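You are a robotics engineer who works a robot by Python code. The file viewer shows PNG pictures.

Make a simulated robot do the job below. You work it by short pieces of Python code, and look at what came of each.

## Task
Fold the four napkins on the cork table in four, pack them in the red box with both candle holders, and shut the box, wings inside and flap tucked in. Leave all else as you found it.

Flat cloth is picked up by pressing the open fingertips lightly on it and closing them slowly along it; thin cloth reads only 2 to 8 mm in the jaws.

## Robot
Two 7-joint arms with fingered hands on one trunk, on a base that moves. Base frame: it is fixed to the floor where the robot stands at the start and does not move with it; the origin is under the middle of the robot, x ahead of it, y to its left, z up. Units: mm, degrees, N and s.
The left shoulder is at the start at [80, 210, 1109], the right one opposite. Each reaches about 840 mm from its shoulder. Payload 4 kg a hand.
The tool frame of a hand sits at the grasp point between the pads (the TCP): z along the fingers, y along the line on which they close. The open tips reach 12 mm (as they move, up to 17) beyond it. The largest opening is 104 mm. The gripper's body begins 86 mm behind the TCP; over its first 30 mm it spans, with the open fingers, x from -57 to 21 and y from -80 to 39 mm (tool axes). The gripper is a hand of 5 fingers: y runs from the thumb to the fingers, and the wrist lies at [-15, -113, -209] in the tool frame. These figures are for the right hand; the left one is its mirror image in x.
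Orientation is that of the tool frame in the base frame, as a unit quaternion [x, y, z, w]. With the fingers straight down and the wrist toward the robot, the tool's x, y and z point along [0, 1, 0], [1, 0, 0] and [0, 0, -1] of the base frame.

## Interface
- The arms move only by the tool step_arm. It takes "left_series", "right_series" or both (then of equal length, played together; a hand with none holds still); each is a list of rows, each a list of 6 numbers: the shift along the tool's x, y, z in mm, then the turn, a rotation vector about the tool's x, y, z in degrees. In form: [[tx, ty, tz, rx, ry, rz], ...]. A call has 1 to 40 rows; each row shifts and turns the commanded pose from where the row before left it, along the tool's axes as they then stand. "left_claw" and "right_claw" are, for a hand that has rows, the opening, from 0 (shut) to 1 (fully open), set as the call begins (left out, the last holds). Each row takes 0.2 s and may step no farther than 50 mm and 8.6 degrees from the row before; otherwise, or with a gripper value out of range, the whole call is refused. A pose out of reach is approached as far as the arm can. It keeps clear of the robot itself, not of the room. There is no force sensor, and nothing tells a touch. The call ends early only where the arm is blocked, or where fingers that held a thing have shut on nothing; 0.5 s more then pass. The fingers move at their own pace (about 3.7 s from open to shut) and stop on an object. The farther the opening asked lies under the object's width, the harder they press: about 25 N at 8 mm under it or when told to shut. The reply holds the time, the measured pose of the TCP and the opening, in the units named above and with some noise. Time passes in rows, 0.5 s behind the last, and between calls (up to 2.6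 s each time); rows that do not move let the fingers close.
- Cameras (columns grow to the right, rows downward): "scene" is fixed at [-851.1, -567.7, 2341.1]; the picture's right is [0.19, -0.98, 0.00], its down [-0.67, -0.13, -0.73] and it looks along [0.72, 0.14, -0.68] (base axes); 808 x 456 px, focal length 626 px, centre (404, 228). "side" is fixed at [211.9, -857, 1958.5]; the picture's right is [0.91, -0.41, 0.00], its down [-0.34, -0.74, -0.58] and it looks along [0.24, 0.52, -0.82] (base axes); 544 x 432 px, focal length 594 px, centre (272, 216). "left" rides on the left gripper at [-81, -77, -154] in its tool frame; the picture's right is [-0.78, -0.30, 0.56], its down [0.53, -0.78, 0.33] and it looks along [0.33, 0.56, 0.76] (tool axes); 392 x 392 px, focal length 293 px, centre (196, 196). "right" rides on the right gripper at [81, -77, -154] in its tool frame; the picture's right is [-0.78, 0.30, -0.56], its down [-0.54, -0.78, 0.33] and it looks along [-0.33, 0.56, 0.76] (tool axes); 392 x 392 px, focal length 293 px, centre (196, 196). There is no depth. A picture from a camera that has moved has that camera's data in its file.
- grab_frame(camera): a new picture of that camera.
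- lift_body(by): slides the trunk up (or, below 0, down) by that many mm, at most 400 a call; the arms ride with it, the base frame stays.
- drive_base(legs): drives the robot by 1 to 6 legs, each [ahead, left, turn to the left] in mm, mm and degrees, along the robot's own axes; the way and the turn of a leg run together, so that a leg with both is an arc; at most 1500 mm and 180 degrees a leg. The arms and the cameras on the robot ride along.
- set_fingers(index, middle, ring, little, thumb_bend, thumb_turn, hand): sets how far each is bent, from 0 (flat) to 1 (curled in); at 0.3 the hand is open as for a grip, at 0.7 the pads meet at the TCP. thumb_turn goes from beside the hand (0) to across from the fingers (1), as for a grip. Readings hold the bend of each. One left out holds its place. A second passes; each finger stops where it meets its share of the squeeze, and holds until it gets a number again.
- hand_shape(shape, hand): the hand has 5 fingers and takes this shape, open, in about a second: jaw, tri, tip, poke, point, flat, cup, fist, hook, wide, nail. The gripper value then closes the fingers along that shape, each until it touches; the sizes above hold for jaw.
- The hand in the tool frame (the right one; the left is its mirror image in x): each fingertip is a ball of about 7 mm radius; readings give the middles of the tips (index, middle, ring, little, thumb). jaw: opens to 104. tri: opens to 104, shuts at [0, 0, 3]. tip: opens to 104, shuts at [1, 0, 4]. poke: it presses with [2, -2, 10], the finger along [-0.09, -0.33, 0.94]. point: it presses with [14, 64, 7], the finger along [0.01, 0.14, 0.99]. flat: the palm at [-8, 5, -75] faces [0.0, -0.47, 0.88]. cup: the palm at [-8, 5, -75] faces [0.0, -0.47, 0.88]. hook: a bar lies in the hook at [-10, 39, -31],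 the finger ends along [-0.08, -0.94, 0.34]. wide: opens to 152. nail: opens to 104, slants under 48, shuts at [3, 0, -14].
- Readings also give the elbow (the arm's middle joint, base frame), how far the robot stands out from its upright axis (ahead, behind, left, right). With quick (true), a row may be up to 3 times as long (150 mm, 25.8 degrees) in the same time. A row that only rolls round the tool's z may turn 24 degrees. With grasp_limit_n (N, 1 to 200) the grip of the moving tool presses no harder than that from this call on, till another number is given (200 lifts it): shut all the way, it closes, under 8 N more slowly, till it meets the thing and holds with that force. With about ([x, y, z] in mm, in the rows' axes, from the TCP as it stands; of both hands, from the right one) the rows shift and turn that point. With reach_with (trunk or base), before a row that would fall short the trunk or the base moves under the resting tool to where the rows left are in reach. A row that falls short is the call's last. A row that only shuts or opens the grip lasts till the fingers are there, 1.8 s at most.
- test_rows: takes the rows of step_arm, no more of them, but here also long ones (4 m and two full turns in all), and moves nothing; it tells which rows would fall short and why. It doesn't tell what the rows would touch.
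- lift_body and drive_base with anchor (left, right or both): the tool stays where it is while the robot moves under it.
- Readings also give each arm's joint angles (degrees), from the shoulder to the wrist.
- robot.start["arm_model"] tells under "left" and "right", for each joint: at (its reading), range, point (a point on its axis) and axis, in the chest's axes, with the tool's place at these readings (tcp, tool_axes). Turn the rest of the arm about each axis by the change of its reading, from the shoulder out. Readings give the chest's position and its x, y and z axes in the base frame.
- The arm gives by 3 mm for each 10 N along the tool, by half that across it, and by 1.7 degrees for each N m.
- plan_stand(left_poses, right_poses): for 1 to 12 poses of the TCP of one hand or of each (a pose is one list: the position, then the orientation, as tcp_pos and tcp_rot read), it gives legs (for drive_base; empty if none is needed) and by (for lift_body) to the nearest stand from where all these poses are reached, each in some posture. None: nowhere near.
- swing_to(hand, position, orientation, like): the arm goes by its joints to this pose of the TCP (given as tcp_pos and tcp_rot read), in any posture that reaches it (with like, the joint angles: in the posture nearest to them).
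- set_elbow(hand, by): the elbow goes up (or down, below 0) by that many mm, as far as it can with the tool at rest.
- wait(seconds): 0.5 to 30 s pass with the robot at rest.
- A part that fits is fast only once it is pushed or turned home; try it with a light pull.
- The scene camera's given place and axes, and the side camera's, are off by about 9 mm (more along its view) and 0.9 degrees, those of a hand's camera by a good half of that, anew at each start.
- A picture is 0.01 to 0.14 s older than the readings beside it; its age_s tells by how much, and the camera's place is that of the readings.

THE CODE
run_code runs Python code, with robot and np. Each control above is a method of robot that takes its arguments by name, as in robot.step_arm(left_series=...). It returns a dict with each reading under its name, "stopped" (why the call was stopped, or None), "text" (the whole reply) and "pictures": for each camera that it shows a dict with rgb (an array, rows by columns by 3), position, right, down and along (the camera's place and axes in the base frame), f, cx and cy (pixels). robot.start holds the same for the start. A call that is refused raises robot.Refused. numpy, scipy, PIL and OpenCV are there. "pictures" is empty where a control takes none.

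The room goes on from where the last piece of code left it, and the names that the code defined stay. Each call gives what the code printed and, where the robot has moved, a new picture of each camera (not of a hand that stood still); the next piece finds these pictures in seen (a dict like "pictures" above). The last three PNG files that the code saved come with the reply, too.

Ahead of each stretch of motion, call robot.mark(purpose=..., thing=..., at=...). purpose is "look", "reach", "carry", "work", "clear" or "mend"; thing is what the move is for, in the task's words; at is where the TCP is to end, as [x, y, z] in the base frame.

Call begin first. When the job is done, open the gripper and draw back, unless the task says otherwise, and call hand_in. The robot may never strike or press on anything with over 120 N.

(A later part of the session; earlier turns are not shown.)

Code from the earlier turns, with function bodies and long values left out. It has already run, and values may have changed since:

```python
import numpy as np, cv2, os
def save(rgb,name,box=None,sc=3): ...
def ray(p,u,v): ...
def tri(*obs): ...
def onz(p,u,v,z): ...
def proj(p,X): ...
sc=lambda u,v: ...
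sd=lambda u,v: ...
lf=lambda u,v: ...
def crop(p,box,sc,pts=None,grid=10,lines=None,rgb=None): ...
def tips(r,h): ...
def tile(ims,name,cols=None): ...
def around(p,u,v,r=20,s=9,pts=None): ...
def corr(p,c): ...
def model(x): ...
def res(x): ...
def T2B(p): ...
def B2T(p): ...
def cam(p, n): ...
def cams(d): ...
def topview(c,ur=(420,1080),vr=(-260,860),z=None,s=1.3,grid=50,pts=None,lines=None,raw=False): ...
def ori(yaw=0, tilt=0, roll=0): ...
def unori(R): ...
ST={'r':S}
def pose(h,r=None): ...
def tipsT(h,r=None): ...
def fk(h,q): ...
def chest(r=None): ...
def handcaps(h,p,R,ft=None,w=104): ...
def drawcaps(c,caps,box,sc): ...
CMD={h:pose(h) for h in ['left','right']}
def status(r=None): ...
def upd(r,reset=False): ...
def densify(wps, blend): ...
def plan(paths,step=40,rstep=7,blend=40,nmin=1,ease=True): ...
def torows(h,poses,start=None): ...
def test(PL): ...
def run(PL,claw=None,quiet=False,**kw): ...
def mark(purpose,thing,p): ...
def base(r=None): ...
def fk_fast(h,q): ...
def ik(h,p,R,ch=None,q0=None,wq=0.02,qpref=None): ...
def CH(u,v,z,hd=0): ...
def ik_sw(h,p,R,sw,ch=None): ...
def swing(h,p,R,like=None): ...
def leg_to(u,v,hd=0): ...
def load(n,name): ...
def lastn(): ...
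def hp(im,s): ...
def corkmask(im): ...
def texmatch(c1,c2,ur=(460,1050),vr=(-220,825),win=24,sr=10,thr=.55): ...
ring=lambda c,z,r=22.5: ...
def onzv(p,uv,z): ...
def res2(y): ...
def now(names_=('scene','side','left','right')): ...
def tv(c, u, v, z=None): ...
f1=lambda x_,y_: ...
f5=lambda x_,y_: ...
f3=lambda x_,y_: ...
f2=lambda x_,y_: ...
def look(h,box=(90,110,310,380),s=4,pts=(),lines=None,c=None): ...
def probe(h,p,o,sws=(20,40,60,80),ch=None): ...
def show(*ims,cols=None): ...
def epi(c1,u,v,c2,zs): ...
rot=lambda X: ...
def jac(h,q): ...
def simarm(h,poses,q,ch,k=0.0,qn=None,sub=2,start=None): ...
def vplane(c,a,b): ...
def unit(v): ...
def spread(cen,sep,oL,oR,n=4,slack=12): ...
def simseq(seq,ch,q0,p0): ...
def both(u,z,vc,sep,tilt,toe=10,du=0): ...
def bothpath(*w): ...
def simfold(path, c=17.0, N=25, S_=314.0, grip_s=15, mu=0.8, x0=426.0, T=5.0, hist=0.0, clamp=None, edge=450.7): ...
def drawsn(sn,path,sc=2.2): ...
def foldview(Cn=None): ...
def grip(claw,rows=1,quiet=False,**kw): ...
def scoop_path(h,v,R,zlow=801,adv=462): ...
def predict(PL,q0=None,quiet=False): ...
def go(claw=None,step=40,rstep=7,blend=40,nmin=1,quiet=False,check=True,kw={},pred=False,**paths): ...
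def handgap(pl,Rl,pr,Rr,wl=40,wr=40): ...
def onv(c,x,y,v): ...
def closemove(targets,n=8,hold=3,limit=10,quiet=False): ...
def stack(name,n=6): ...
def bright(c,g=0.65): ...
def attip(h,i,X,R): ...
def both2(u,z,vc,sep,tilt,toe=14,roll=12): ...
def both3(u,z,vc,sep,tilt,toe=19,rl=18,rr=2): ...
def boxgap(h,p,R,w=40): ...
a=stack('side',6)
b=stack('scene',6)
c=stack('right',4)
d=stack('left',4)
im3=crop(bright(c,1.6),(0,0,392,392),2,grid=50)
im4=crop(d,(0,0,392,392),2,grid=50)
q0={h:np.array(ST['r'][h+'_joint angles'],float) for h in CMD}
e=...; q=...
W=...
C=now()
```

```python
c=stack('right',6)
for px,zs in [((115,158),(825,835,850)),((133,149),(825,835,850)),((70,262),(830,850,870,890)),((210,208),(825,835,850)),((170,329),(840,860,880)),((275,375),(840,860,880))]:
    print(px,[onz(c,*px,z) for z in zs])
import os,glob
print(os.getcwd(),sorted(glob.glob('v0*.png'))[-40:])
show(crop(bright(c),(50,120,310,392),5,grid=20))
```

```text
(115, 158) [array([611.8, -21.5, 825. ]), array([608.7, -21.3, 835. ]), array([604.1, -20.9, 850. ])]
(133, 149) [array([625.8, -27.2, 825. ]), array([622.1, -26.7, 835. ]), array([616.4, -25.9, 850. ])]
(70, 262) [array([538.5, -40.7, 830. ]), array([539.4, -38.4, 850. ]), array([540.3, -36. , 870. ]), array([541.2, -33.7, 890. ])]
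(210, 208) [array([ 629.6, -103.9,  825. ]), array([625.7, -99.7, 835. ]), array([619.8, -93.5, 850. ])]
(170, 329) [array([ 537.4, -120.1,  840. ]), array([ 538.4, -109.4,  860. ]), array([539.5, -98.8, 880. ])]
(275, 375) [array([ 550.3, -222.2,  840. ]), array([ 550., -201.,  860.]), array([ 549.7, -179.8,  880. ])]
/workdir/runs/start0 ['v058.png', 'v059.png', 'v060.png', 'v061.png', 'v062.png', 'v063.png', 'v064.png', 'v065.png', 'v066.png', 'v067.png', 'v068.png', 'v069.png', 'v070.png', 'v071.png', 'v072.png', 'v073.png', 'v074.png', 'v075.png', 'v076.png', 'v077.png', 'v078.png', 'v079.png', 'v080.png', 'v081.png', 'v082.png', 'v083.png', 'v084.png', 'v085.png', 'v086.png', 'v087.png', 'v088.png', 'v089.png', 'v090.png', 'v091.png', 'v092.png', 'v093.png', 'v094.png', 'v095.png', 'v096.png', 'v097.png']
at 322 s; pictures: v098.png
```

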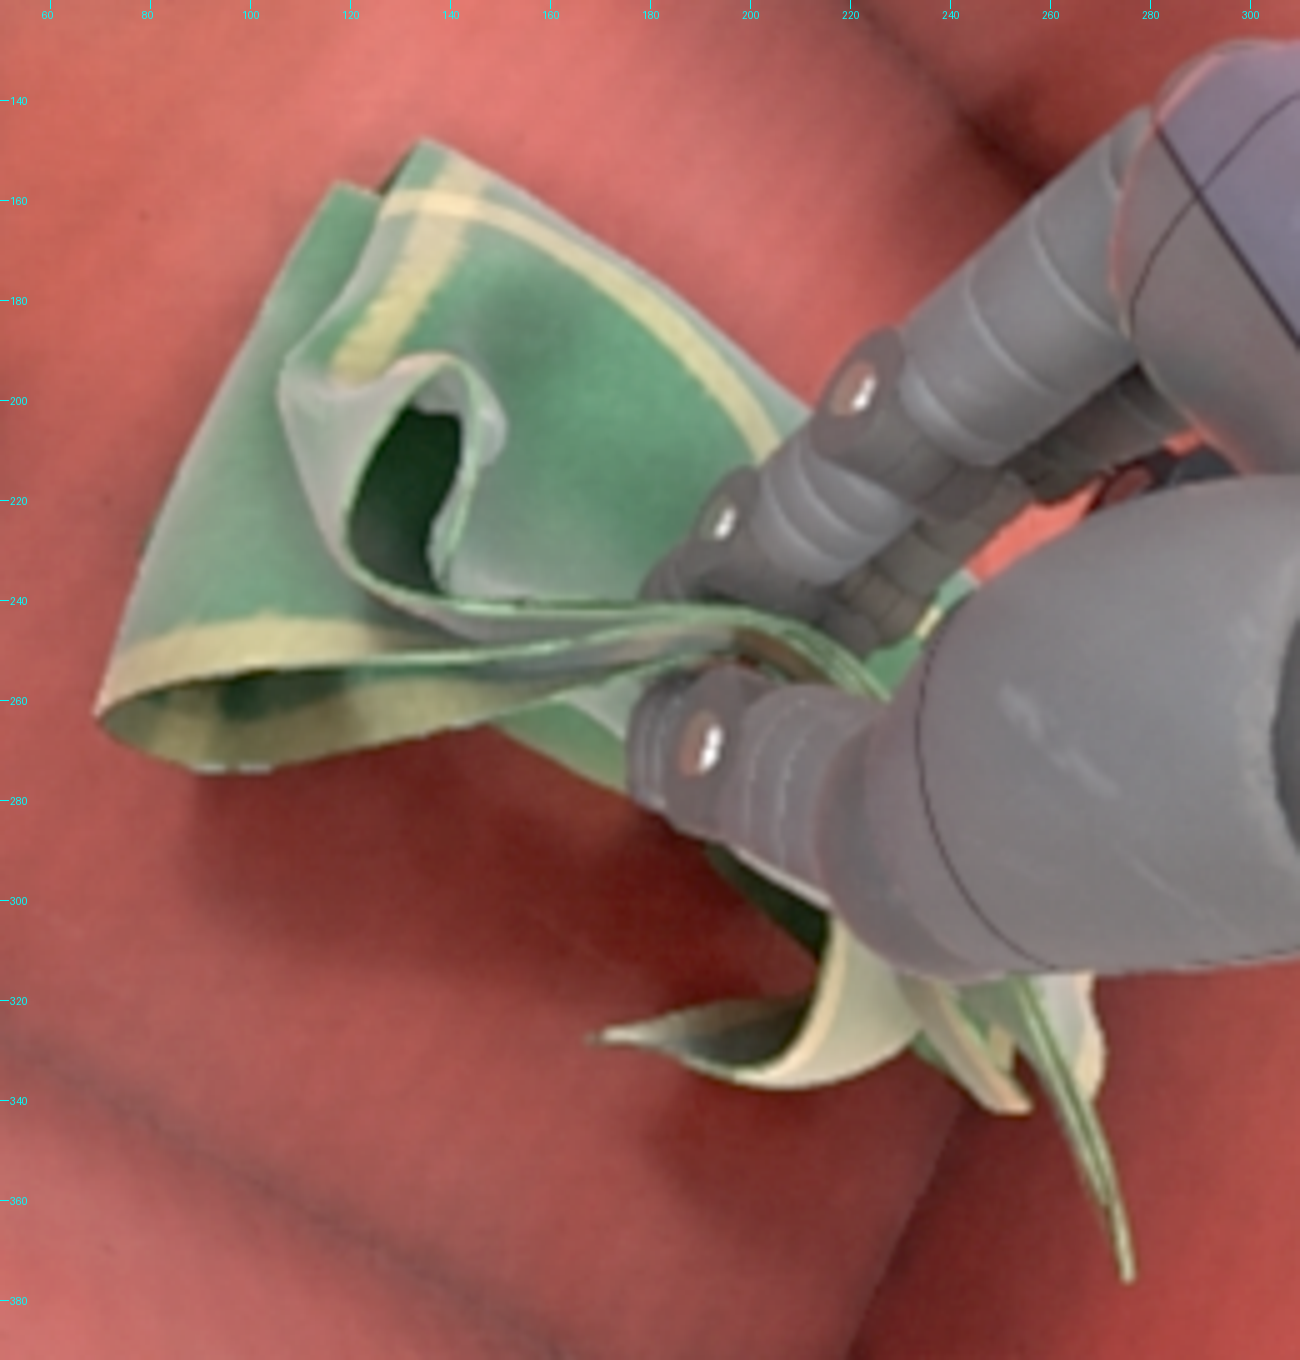

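```python
mark('mend','green napkin',(538,-89,966))
go(right=[((582,-89,925),ori(6,-17)),((565,-89,963),ori(6,-19)),((538,-89,966),ori(6,-20))],step=22,blend=20,pred=True)
def boxview(hands=('right',),g=0.75):
    Cn=now()
    ims=[crop(Cn['side'],(220,160,350,340),4.4),crop(Cn['scene'],(340,190,480,320),6)]
    for h in hands: ims.append(crop(bright(Cn[h],g),(0,0,392,392),2.2,grid=50))
    show(*ims,cols=2 if len(hands)!=1 else 3);return Cn
C=boxview()
```

```text
pred right q [  88   55  -56  105   60 -109  -10] elb [ 268. -101. 1016.] counter gap 882 table/box gap 109 margins [ 19  69  84  42 104   6 156] max j6 -94 min j2 45
t=324.3 stopped=None base [192. 343.] hd -0.4 chest z 1198
  left [ 769.5  546.5 1085.3] [-15.6  15.1  -5.2] w 31.3 err [ 0.3 -0.1 -0.3] elb [ 423.  807. 1123.] q [ 56  77 -66 101  63 -66  26]
  right [538.3 -88.5 965.9] [  6.2 -19.9  -0.1] w 0.0 err [ 0.3  0.5 -0.1] elb [ 259. -109. 1025.] q [  90   57  -59  105   63 -107   -8]
scaled 0.875
at 324 s; pictures: scene, right, side, v099.png
```

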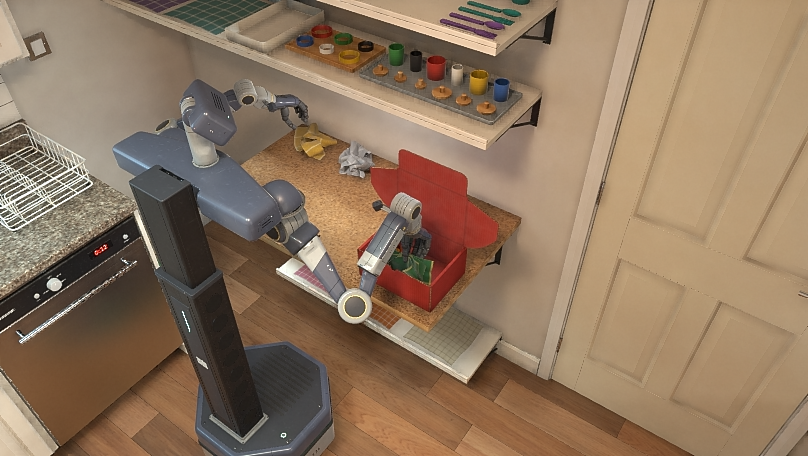

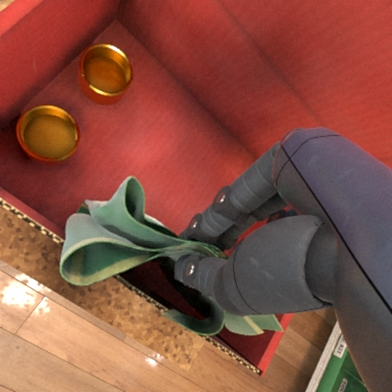

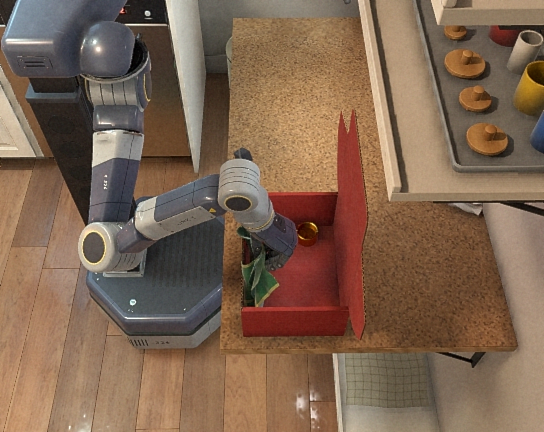

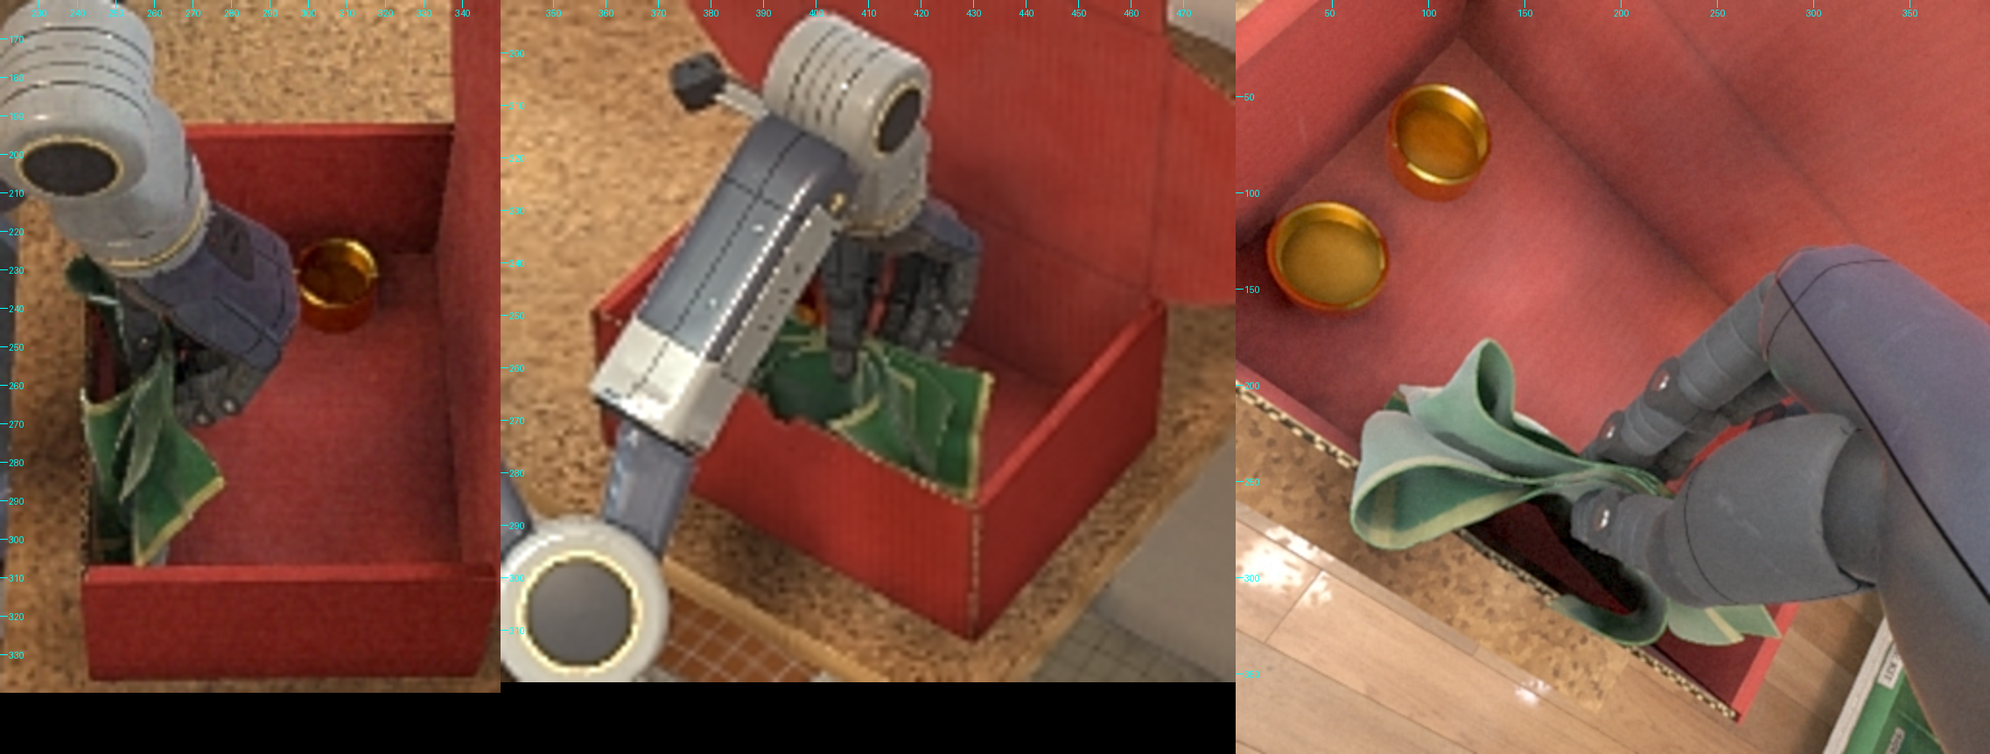

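```python
mark('carry','green napkin',(615,-89,878))
W=[((546,-89,945),ori(6,-22)),((583,-89,925),ori(6,-26)),((608,-89,903),ori(6,-28)),((615,-89,878),ori(6,-28))]
for w in W: print(boxgap('right',*w,w=0))
go(right=W,step=18,blend=15,pred=True)
C=boxview()
```

```text
{'front': 27, 'left': 135, 'right': 55, 'back': 98, 'lid': 84, 'floor': 108}
{'front': 62, 'left': 128, 'right': 53, 'back': 51, 'lid': 44, 'floor': 87}
{'front': 82, 'left': 124, 'right': 49, 'back': 16, 'lid': 17, 'floor': 65}
{'front': 88, 'left': 121, 'right': 45, 'back': 7, 'lid': 13, 'floor': 40}
 pred right q [ 73  56 -66  83  54 -96  -9] elb [ 328. -103. 1027.] counter gap 921 table/box gap 78 margins [ 18  66  81  43 102   9 163] max j6 -96 min j2 56
t=326.6 stopped=None base [192. 343.] hd -0.4 chest z 1198
  left [ 769.4  546.6 1085.4] [-15.6  15.1  -5.1] w 31.3 err [ 0.1 -0.1 -0.2] elb [ 423.  807. 1123.] q [ 56  77 -66 101  63 -66  26]
  right [615.4 -89.4 877.4] [  6.2 -28.   -0.3] w 0.0 err [ 0.4 -0.4 -0.6] elb [ 326. -105. 1025.] q [ 74  56 -66  83  54 -96  -9]
scaled 0.875
at 327 s; pictures: scene, right, side, v100.png
```

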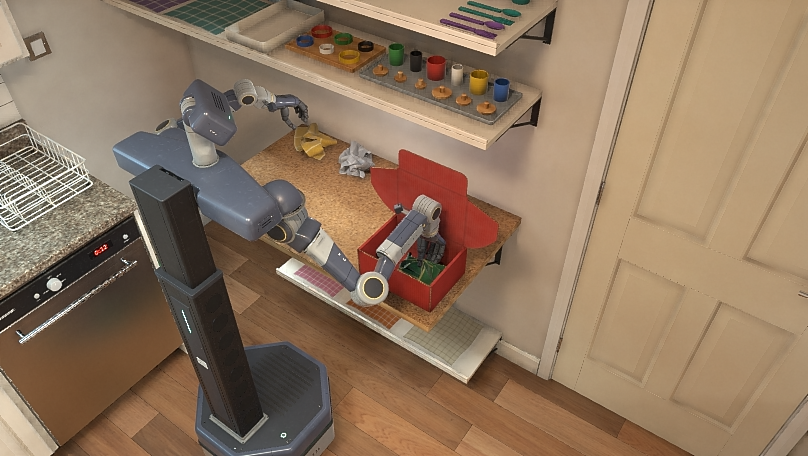

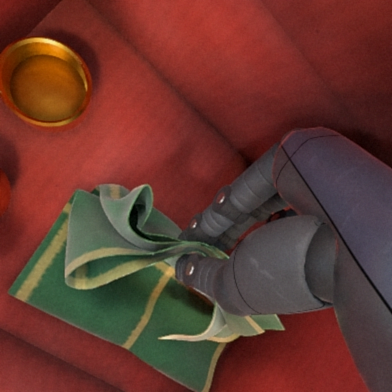

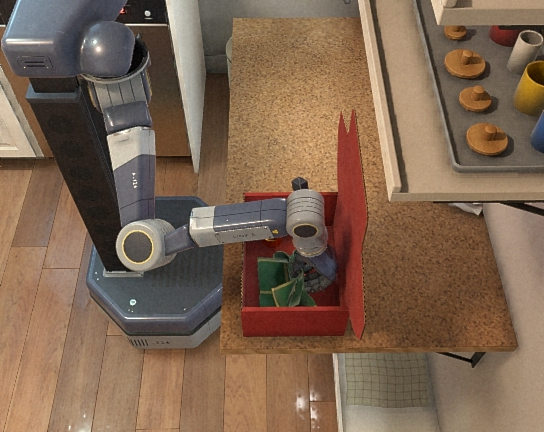

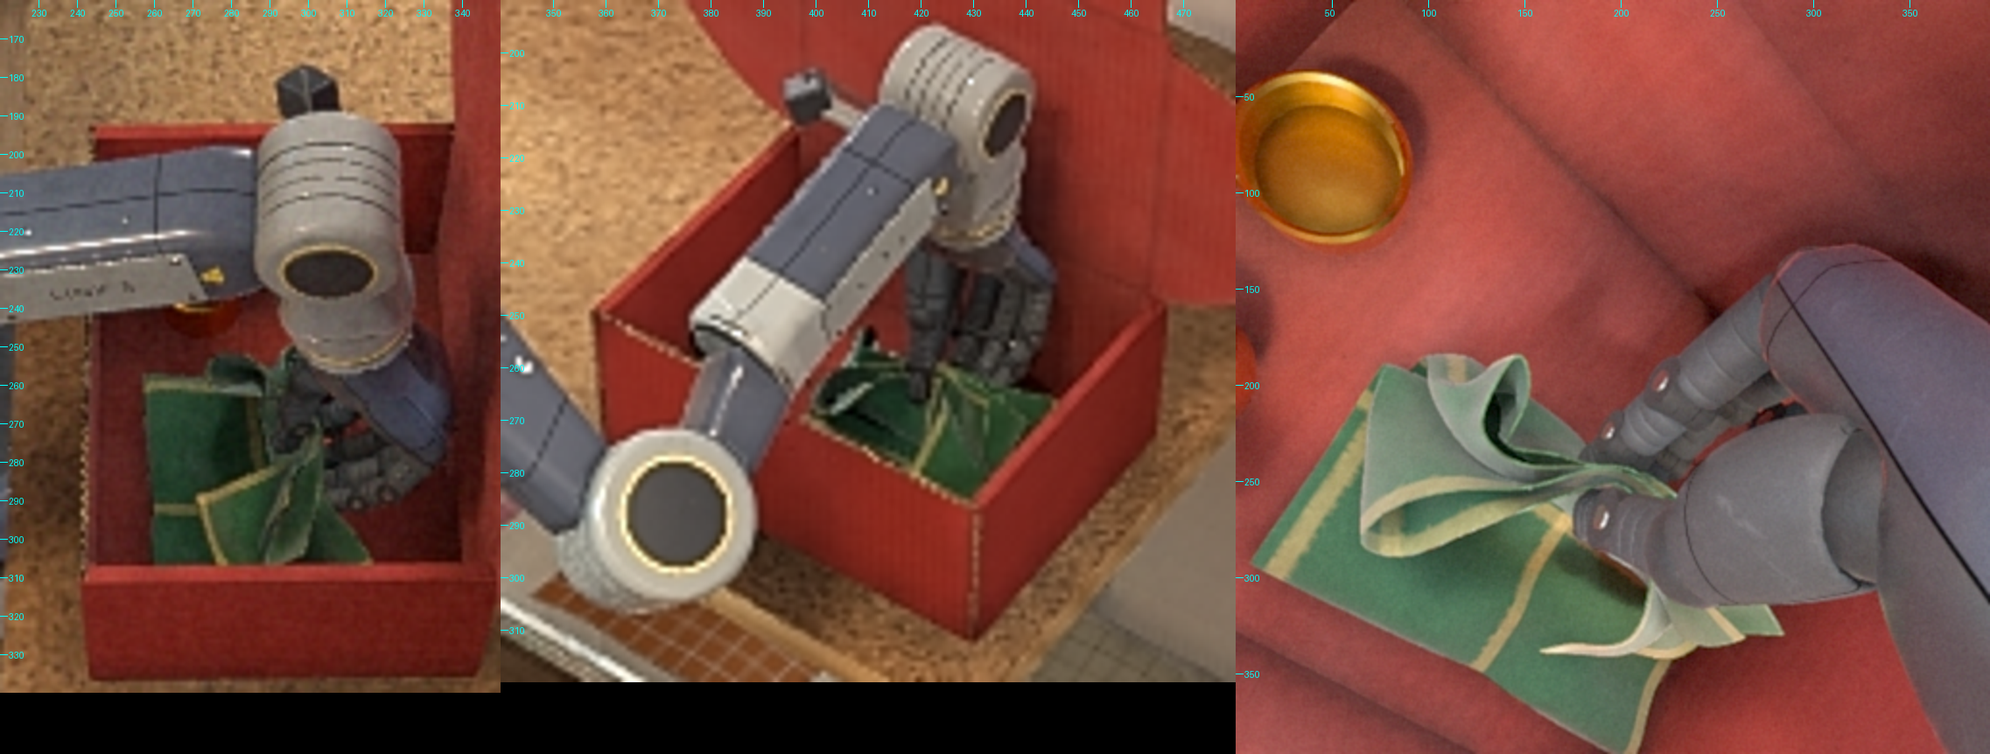

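```python
c=C['right'];print([onz(c,*p,826) for p in [(8,293),(127,348),(205,392)]])
W=[((637,-89,893),ori(4,-12))]
for w in W: print(boxgap('right',*w,w=0),boxgap('right',*w,w=70))
go(right=W,step=14,rstep=6,pred=True)
C=boxview()
c=C['right']
```

```text
[array([522.5, -25.8, 826. ]), array([ 528.9, -116.2,  826. ]), array([ 528.9, -198.1,  826. ])]
{'front': 96, 'left': 128, 'right': 46, 'back': 7, 'lid': 4, 'floor': 57} {'front': 83, 'left': 128, 'right': 46, 'back': 5, 'lid': 4, 'floor': 49}
 pred right q [ 80  51 -63  91  53 -86 -11] elb [ 296.  -88. 1002.] counter gap 902 table/box gap 80 margins [ 27  68  81  56 110  20 161] max j6 -86 min j2 51
t=328.3 stopped=None base [192. 343.] hd -0.4 chest z 1198
  left [ 769.4  546.6 1085.4] [-15.6  15.1  -5.2] w 31.3 err [ 0.1 -0.1 -0.2] elb [ 423.  807. 1123.] q [ 56  77 -66 101  63 -66  26]
  right [636.5 -89.1 893.1] [  4.  -12.3   0.1] w 0.0 err [-0.5 -0.1  0.1] elb [296. -88. 999.] q [ 80  50 -63  92  52 -87 -10]
scaled 0.875
at 328 s; pictures: scene, right, side, v101.png
```

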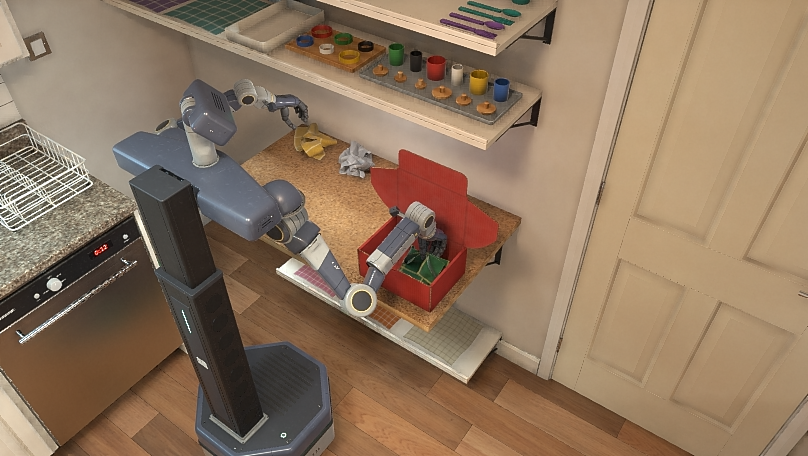

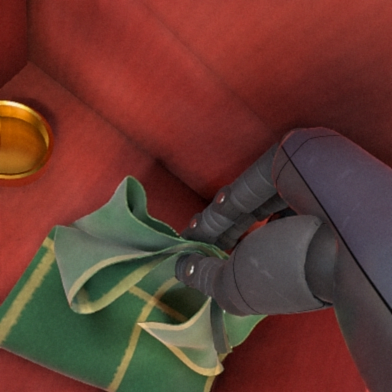

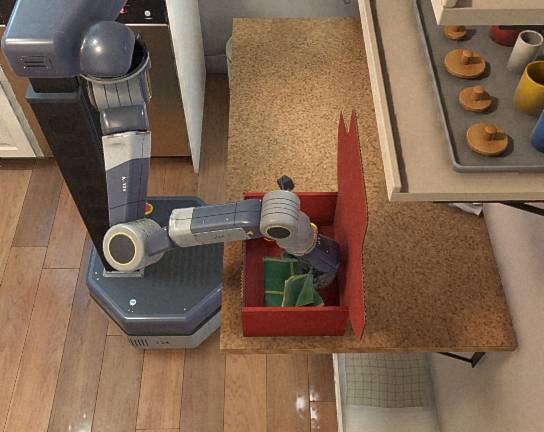

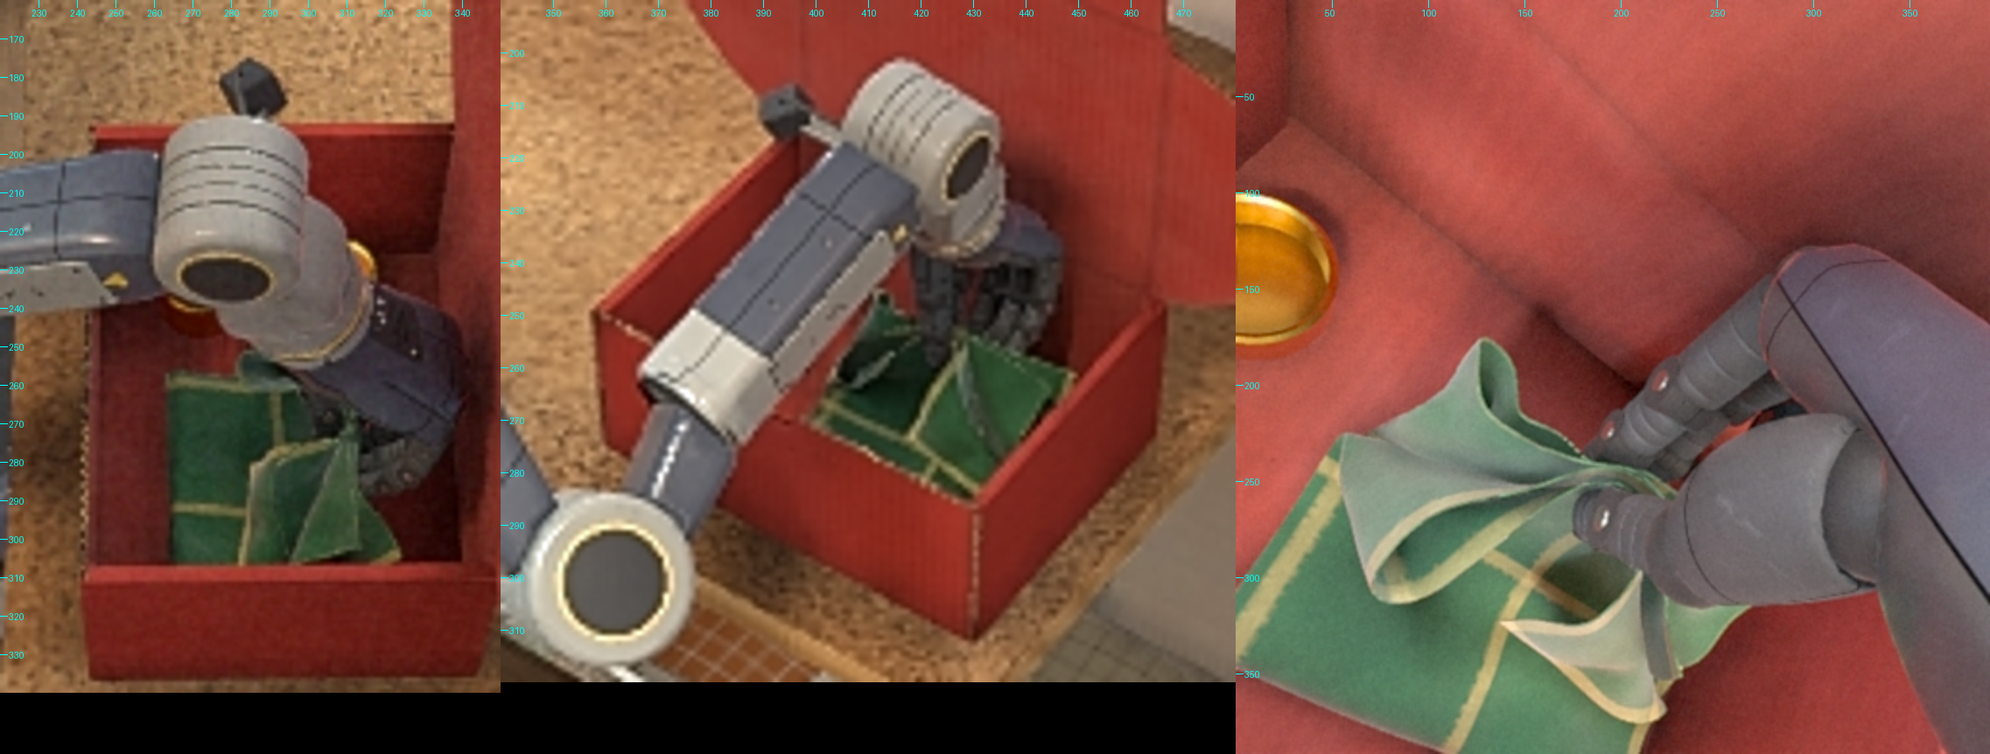

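```python
mark('clear','green napkin',CMD['right'][0])
r=upd(robot.set_fingers(hand='right',index=0.42,middle=0.42,ring=0.42,little=0.42));status();print(tipsT('right'),r['right_bend'])
C=boxview()
```

```text
t=330.3 stopped=None base [192. 343.] hd -0.4 chest z 1198
  left [ 769.2  546.5 1085.5] [-15.6  15.1  -5.1] w 31.3 err [-0.1 -0.1 -0.1] elb [ 423.  807. 1123.] q [ 56  77 -66 101  63 -66  26]
  right [637.2 -89.2 892.9] [  4.  -12.3   0.1] w 8.6 err [ 0.2 -0.2 -0.1] elb [ 296.  -89. 1000.] q [ 80  50 -63  91  52 -87 -10]
[[ 664.12  -82.9   878.98]
 [ 660.56  -99.09  882.84]
 [ 657.4  -114.36  888.86]
 [ 676.24 -134.51  895.37]
 [ 646.49  -87.96  892.92]] [0.5, 0.56, 0.6, 0.48, 0.77, 1.0]
scaled 0.875
at 330 s; pictures: scene, right, side, v102.png
```

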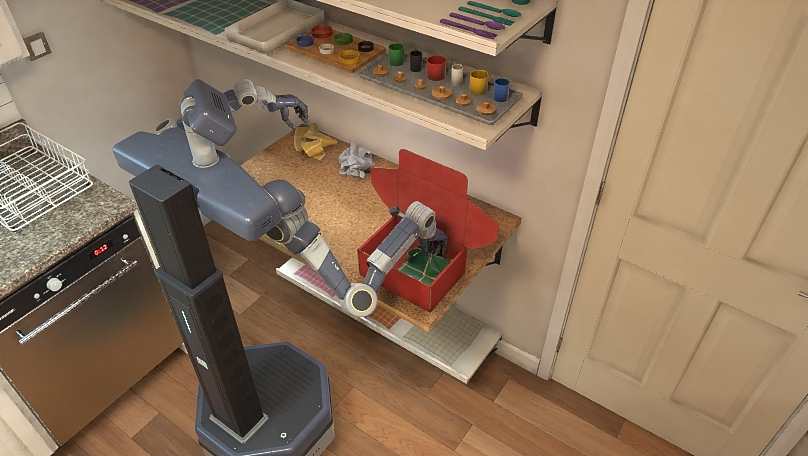

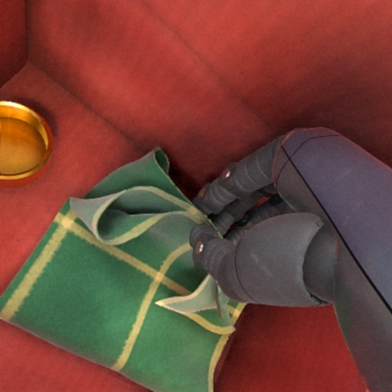

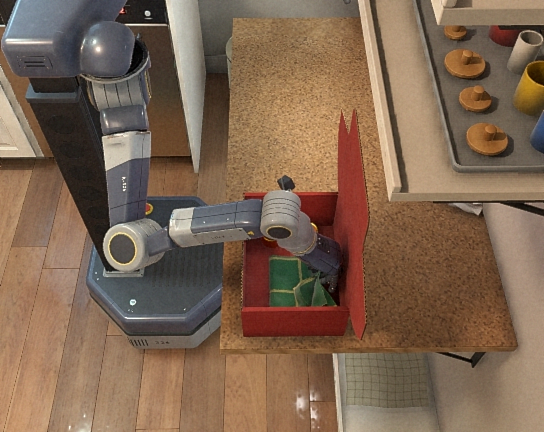

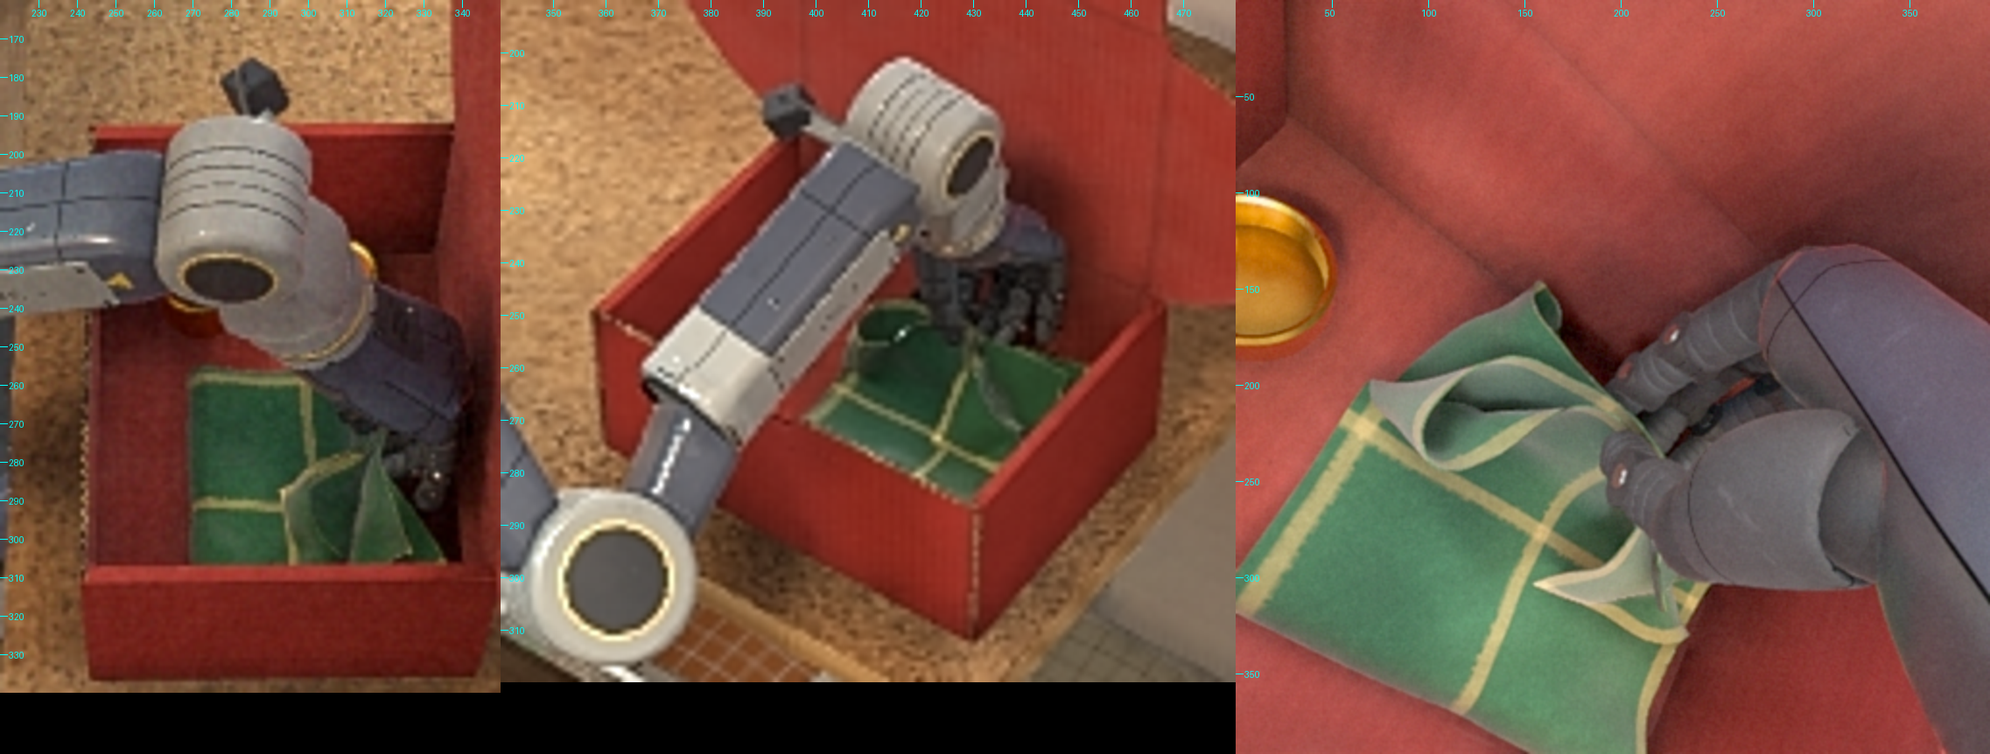

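```python
r=upd(robot.set_fingers(hand='right',index=0.40,middle=0.40,ring=0.40,little=0.42,thumb_bend=0.68));status();print(tipsT('right'),r['right_bend'])
C=boxview()
```

```text
t=333.6 stopped=None base [192. 343.] hd -0.4 chest z 1198
  left [ 769.4  546.6 1085.4] [-15.6  15.1  -5.2] w 31.3 err [ 0.1 -0.1 -0.2] elb [ 423.  807. 1123.] q [ 56  77 -66 101  63 -66  26]
  right [637.9 -88.7 892.6] [  4.  -12.3   0.1] w 40.1 err [ 0.9  0.3 -0.4] elb [ 297.  -89. 1000.] q [ 80  50 -63  91  52 -87 -10]
[[ 681.64  -79.61  878.35]
 [ 682.8   -96.47  878.74]
 [ 685.04 -112.16  882.05]
 [ 684.43 -127.56  894.98]
 [ 628.27  -90.37  892.67]] [0.4, 0.4, 0.41, 0.44, 0.68, 1.0]
scaled 0.875
at 334 s; pictures: scene, right, side, v103.png
```

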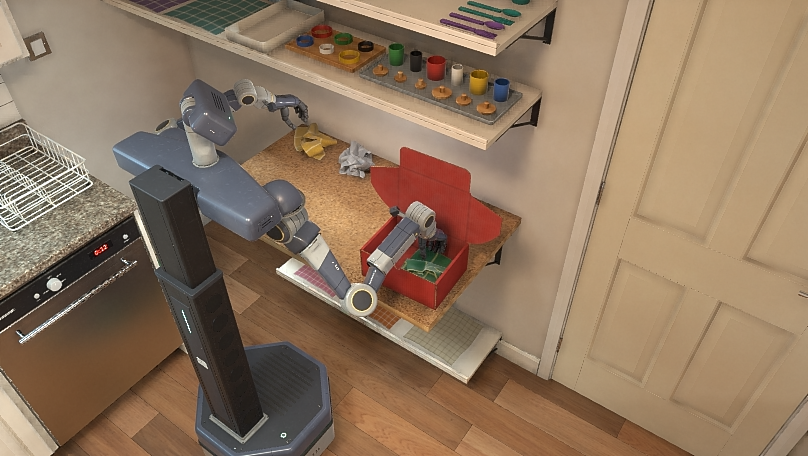

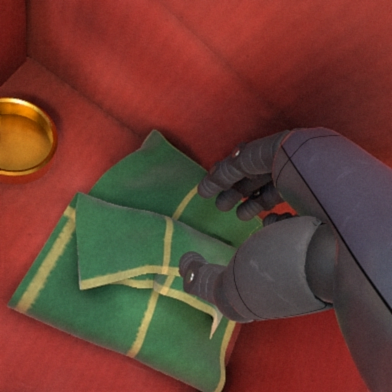

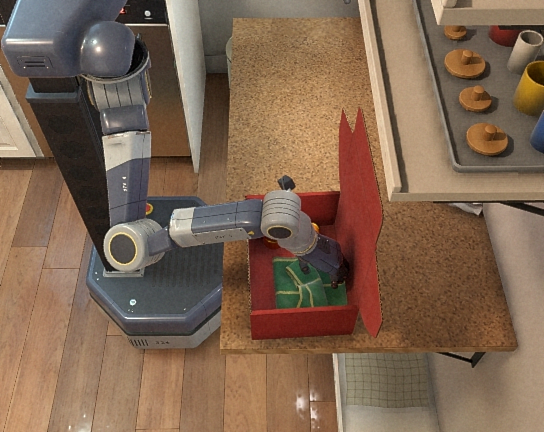

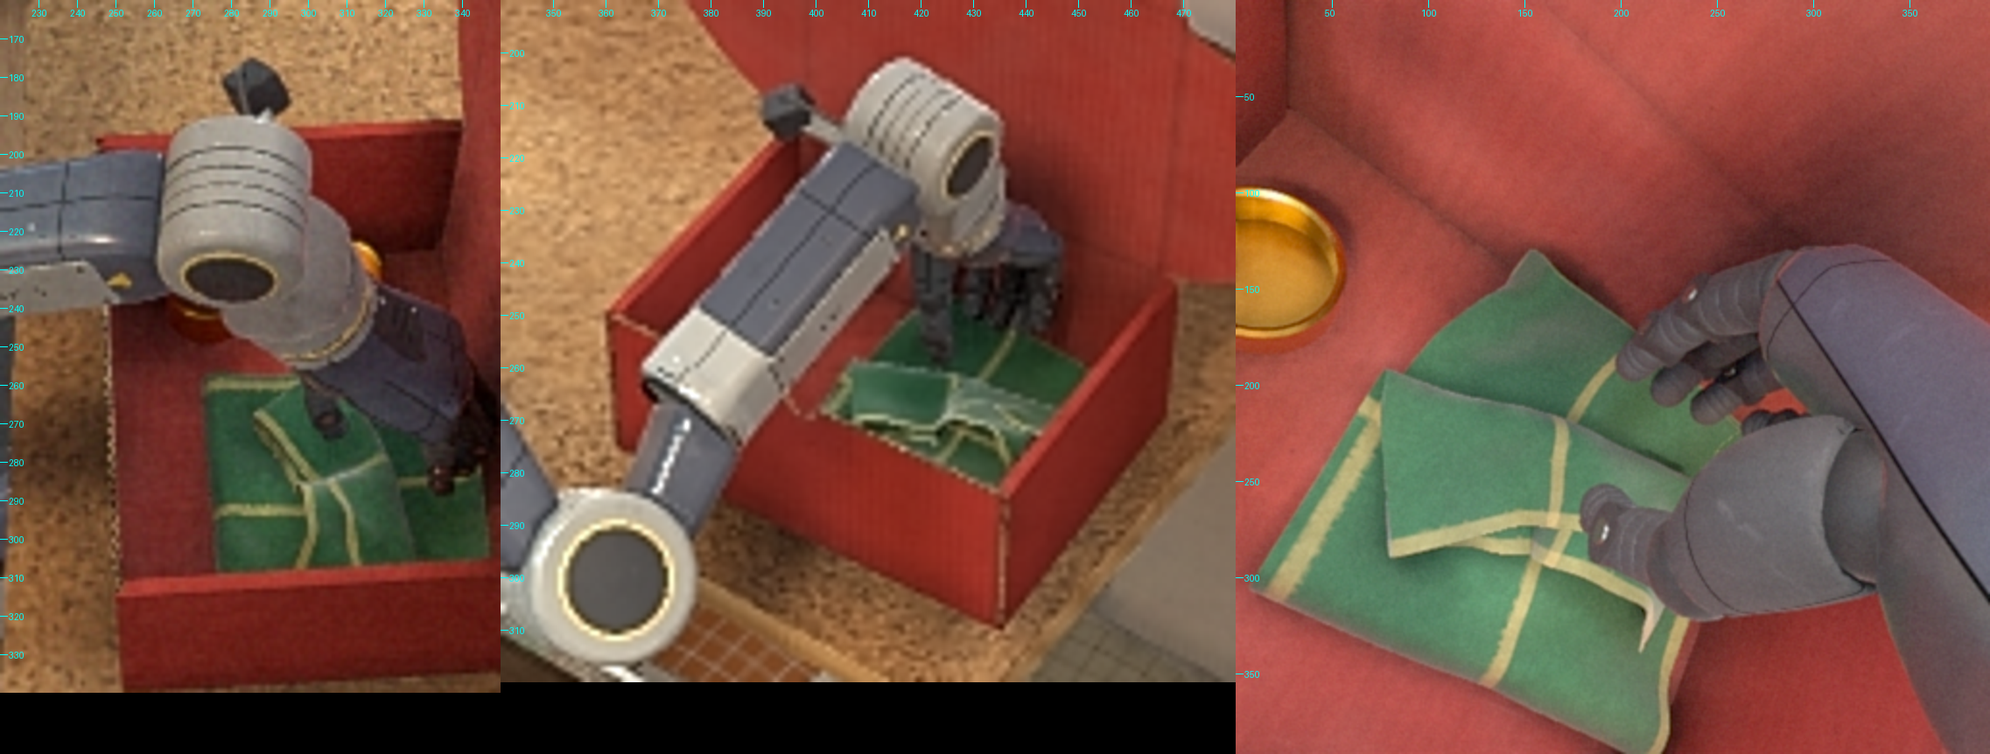

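```python
a=stack('side',8); b=stack('scene',8); c=stack('right',6)
show(crop(bright(a,.8),(240,230,355,320),9),crop(bright(b,.8),(390,240,460,295),13),cols=2)
show(crop(bright(c),(0,110,290,392),4.5,grid=20))
```

```text
at 334 s; pictures: v104.png, v105.png
```

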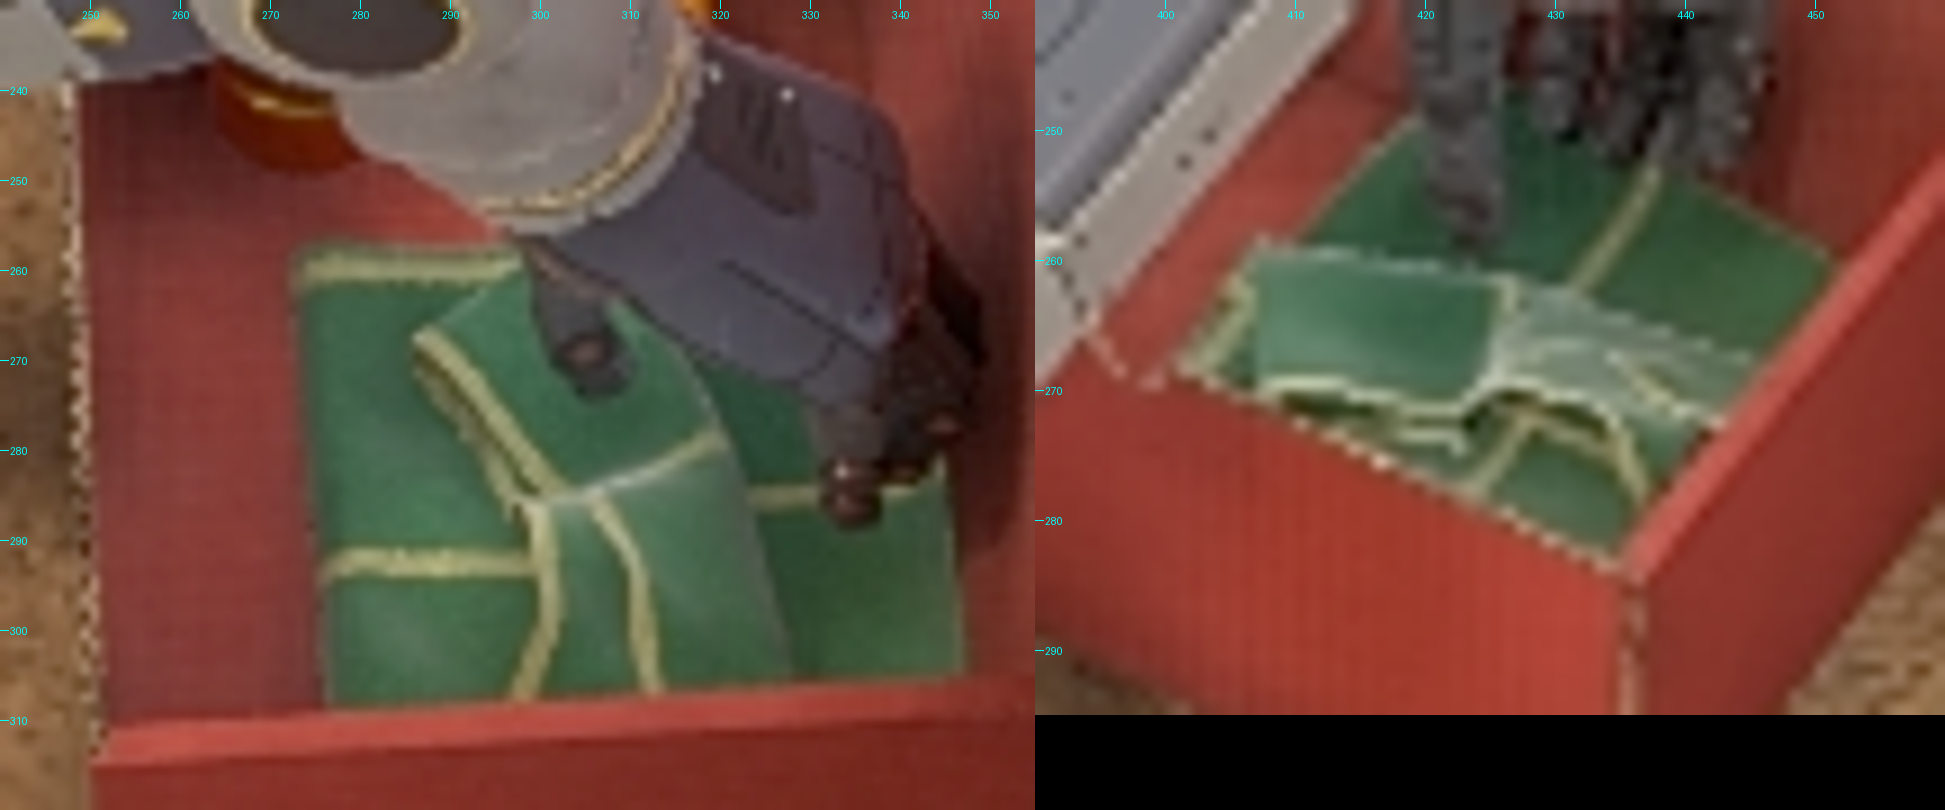

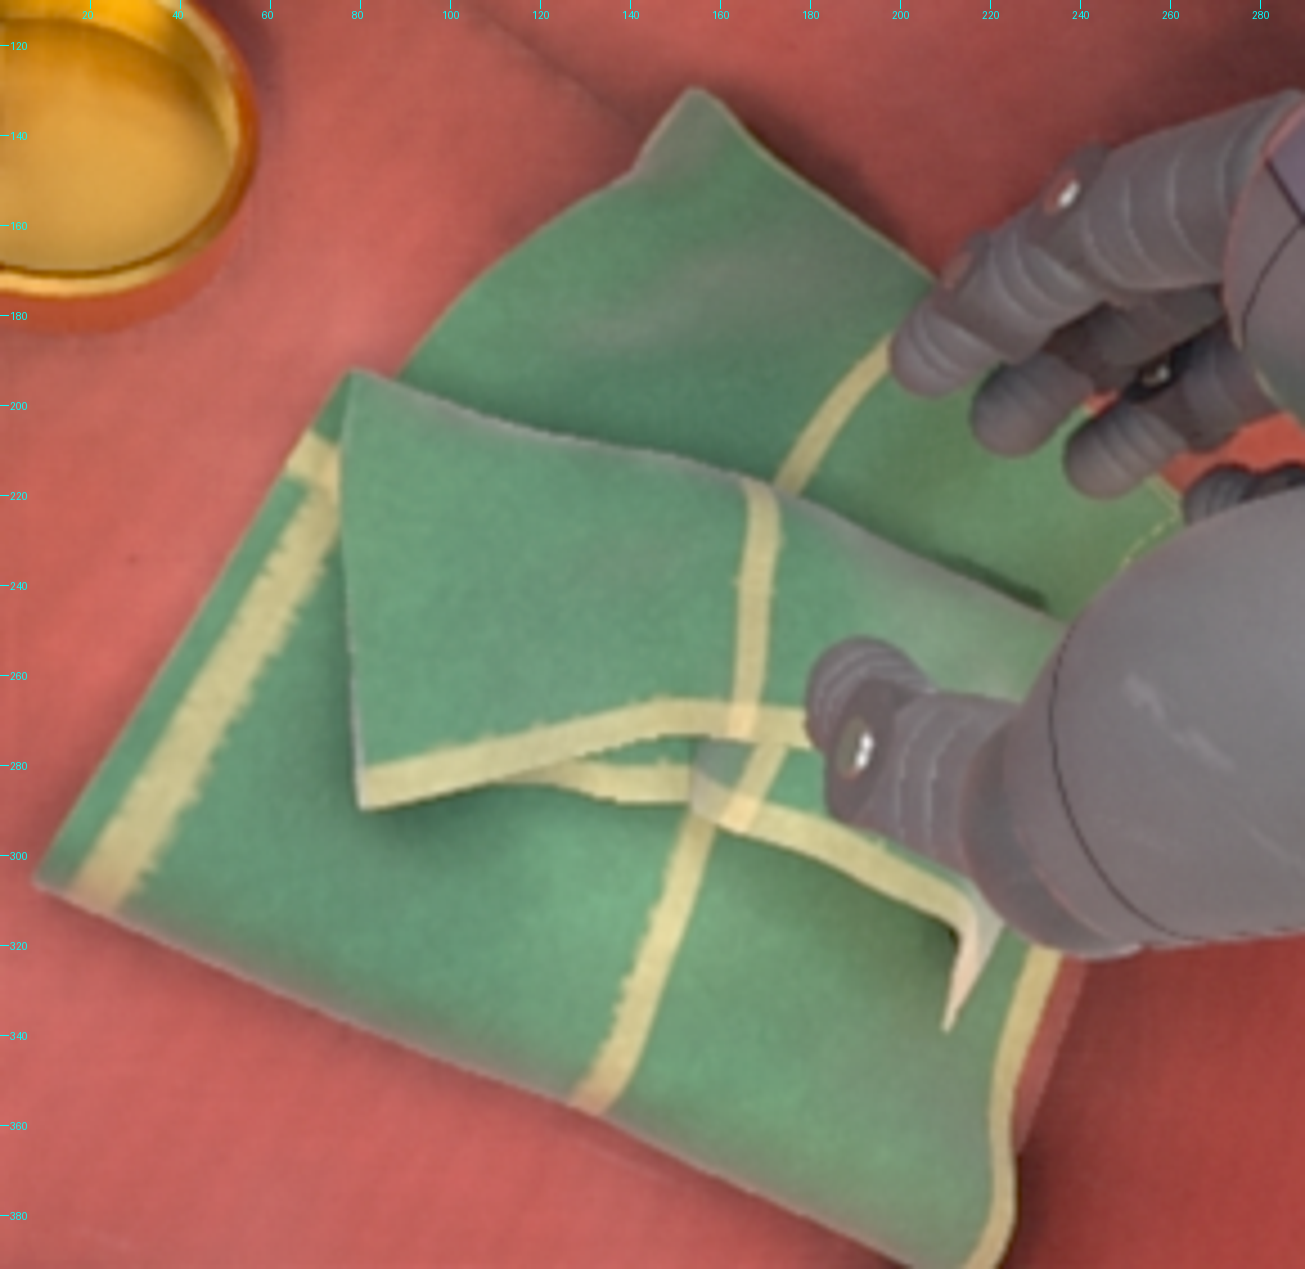

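```python
print('left corner',tri((c,80.5,289),(a,286,267.5),(b,407,269.8)))
print('mid edge outer',tri((c,156,289),(a,298.5,286),(b,424,270.5)))
print('mid edge inner',tri((c,165,272),(a,305,285)))
print('fold at stripe',tri((c,169,217),(a,320,278),(b,426.5,261.5)))
print('fold left',tri((c,78,192),(b,407,258.3)))
print('bottom left',tri((c,8,305),(a,272.5,257.5),(b,401,268.3)))
print('bottom stripe',tri((c,131,356),(a,275.8,292.7)))
print('back left',onz(c,154,130,835),onz(c,154,130,850))
print('tip right',[onz(c,210.5,339,z) for z in (835,850,865)])
a2=crop(a,(235,180,365,345),7);b2=crop(b,(350,225,480,315),8)
show(a2,b2)
```

```text
left corner (array([588.2, -52.8, 843.3]), [0.1, 1.2, 1.3])
mid edge outer (array([613.6, -99.1, 844.9]), [2.4, 1.0, 2.4])
mid edge inner (array([626.2, -97.5, 843.6]), [1.0, 1.0])
fold at stripe (array([660.9, -79.4, 839.3]), [1.4, 1.0, 1.2])
fold left (array([640.1, -15.5, 832.6]), [0.3, 0.3])
bottom left (array([565.6, -32.2, 854.8]), [9.2, 6.8, 9.9])
bottom stripe (array([ 566. , -109.8,  833.9]), [0.5, 0.5])
back left [715.5 -32.4 835. ] [707.1 -31.2 850. ]
tip right [array([ 602.1, -162.9,  835. ]), array([ 601.6, -152.5,  850. ]), array([ 601.2, -142.1,  865. ])]
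at 334 s; pictures: v106.png
```

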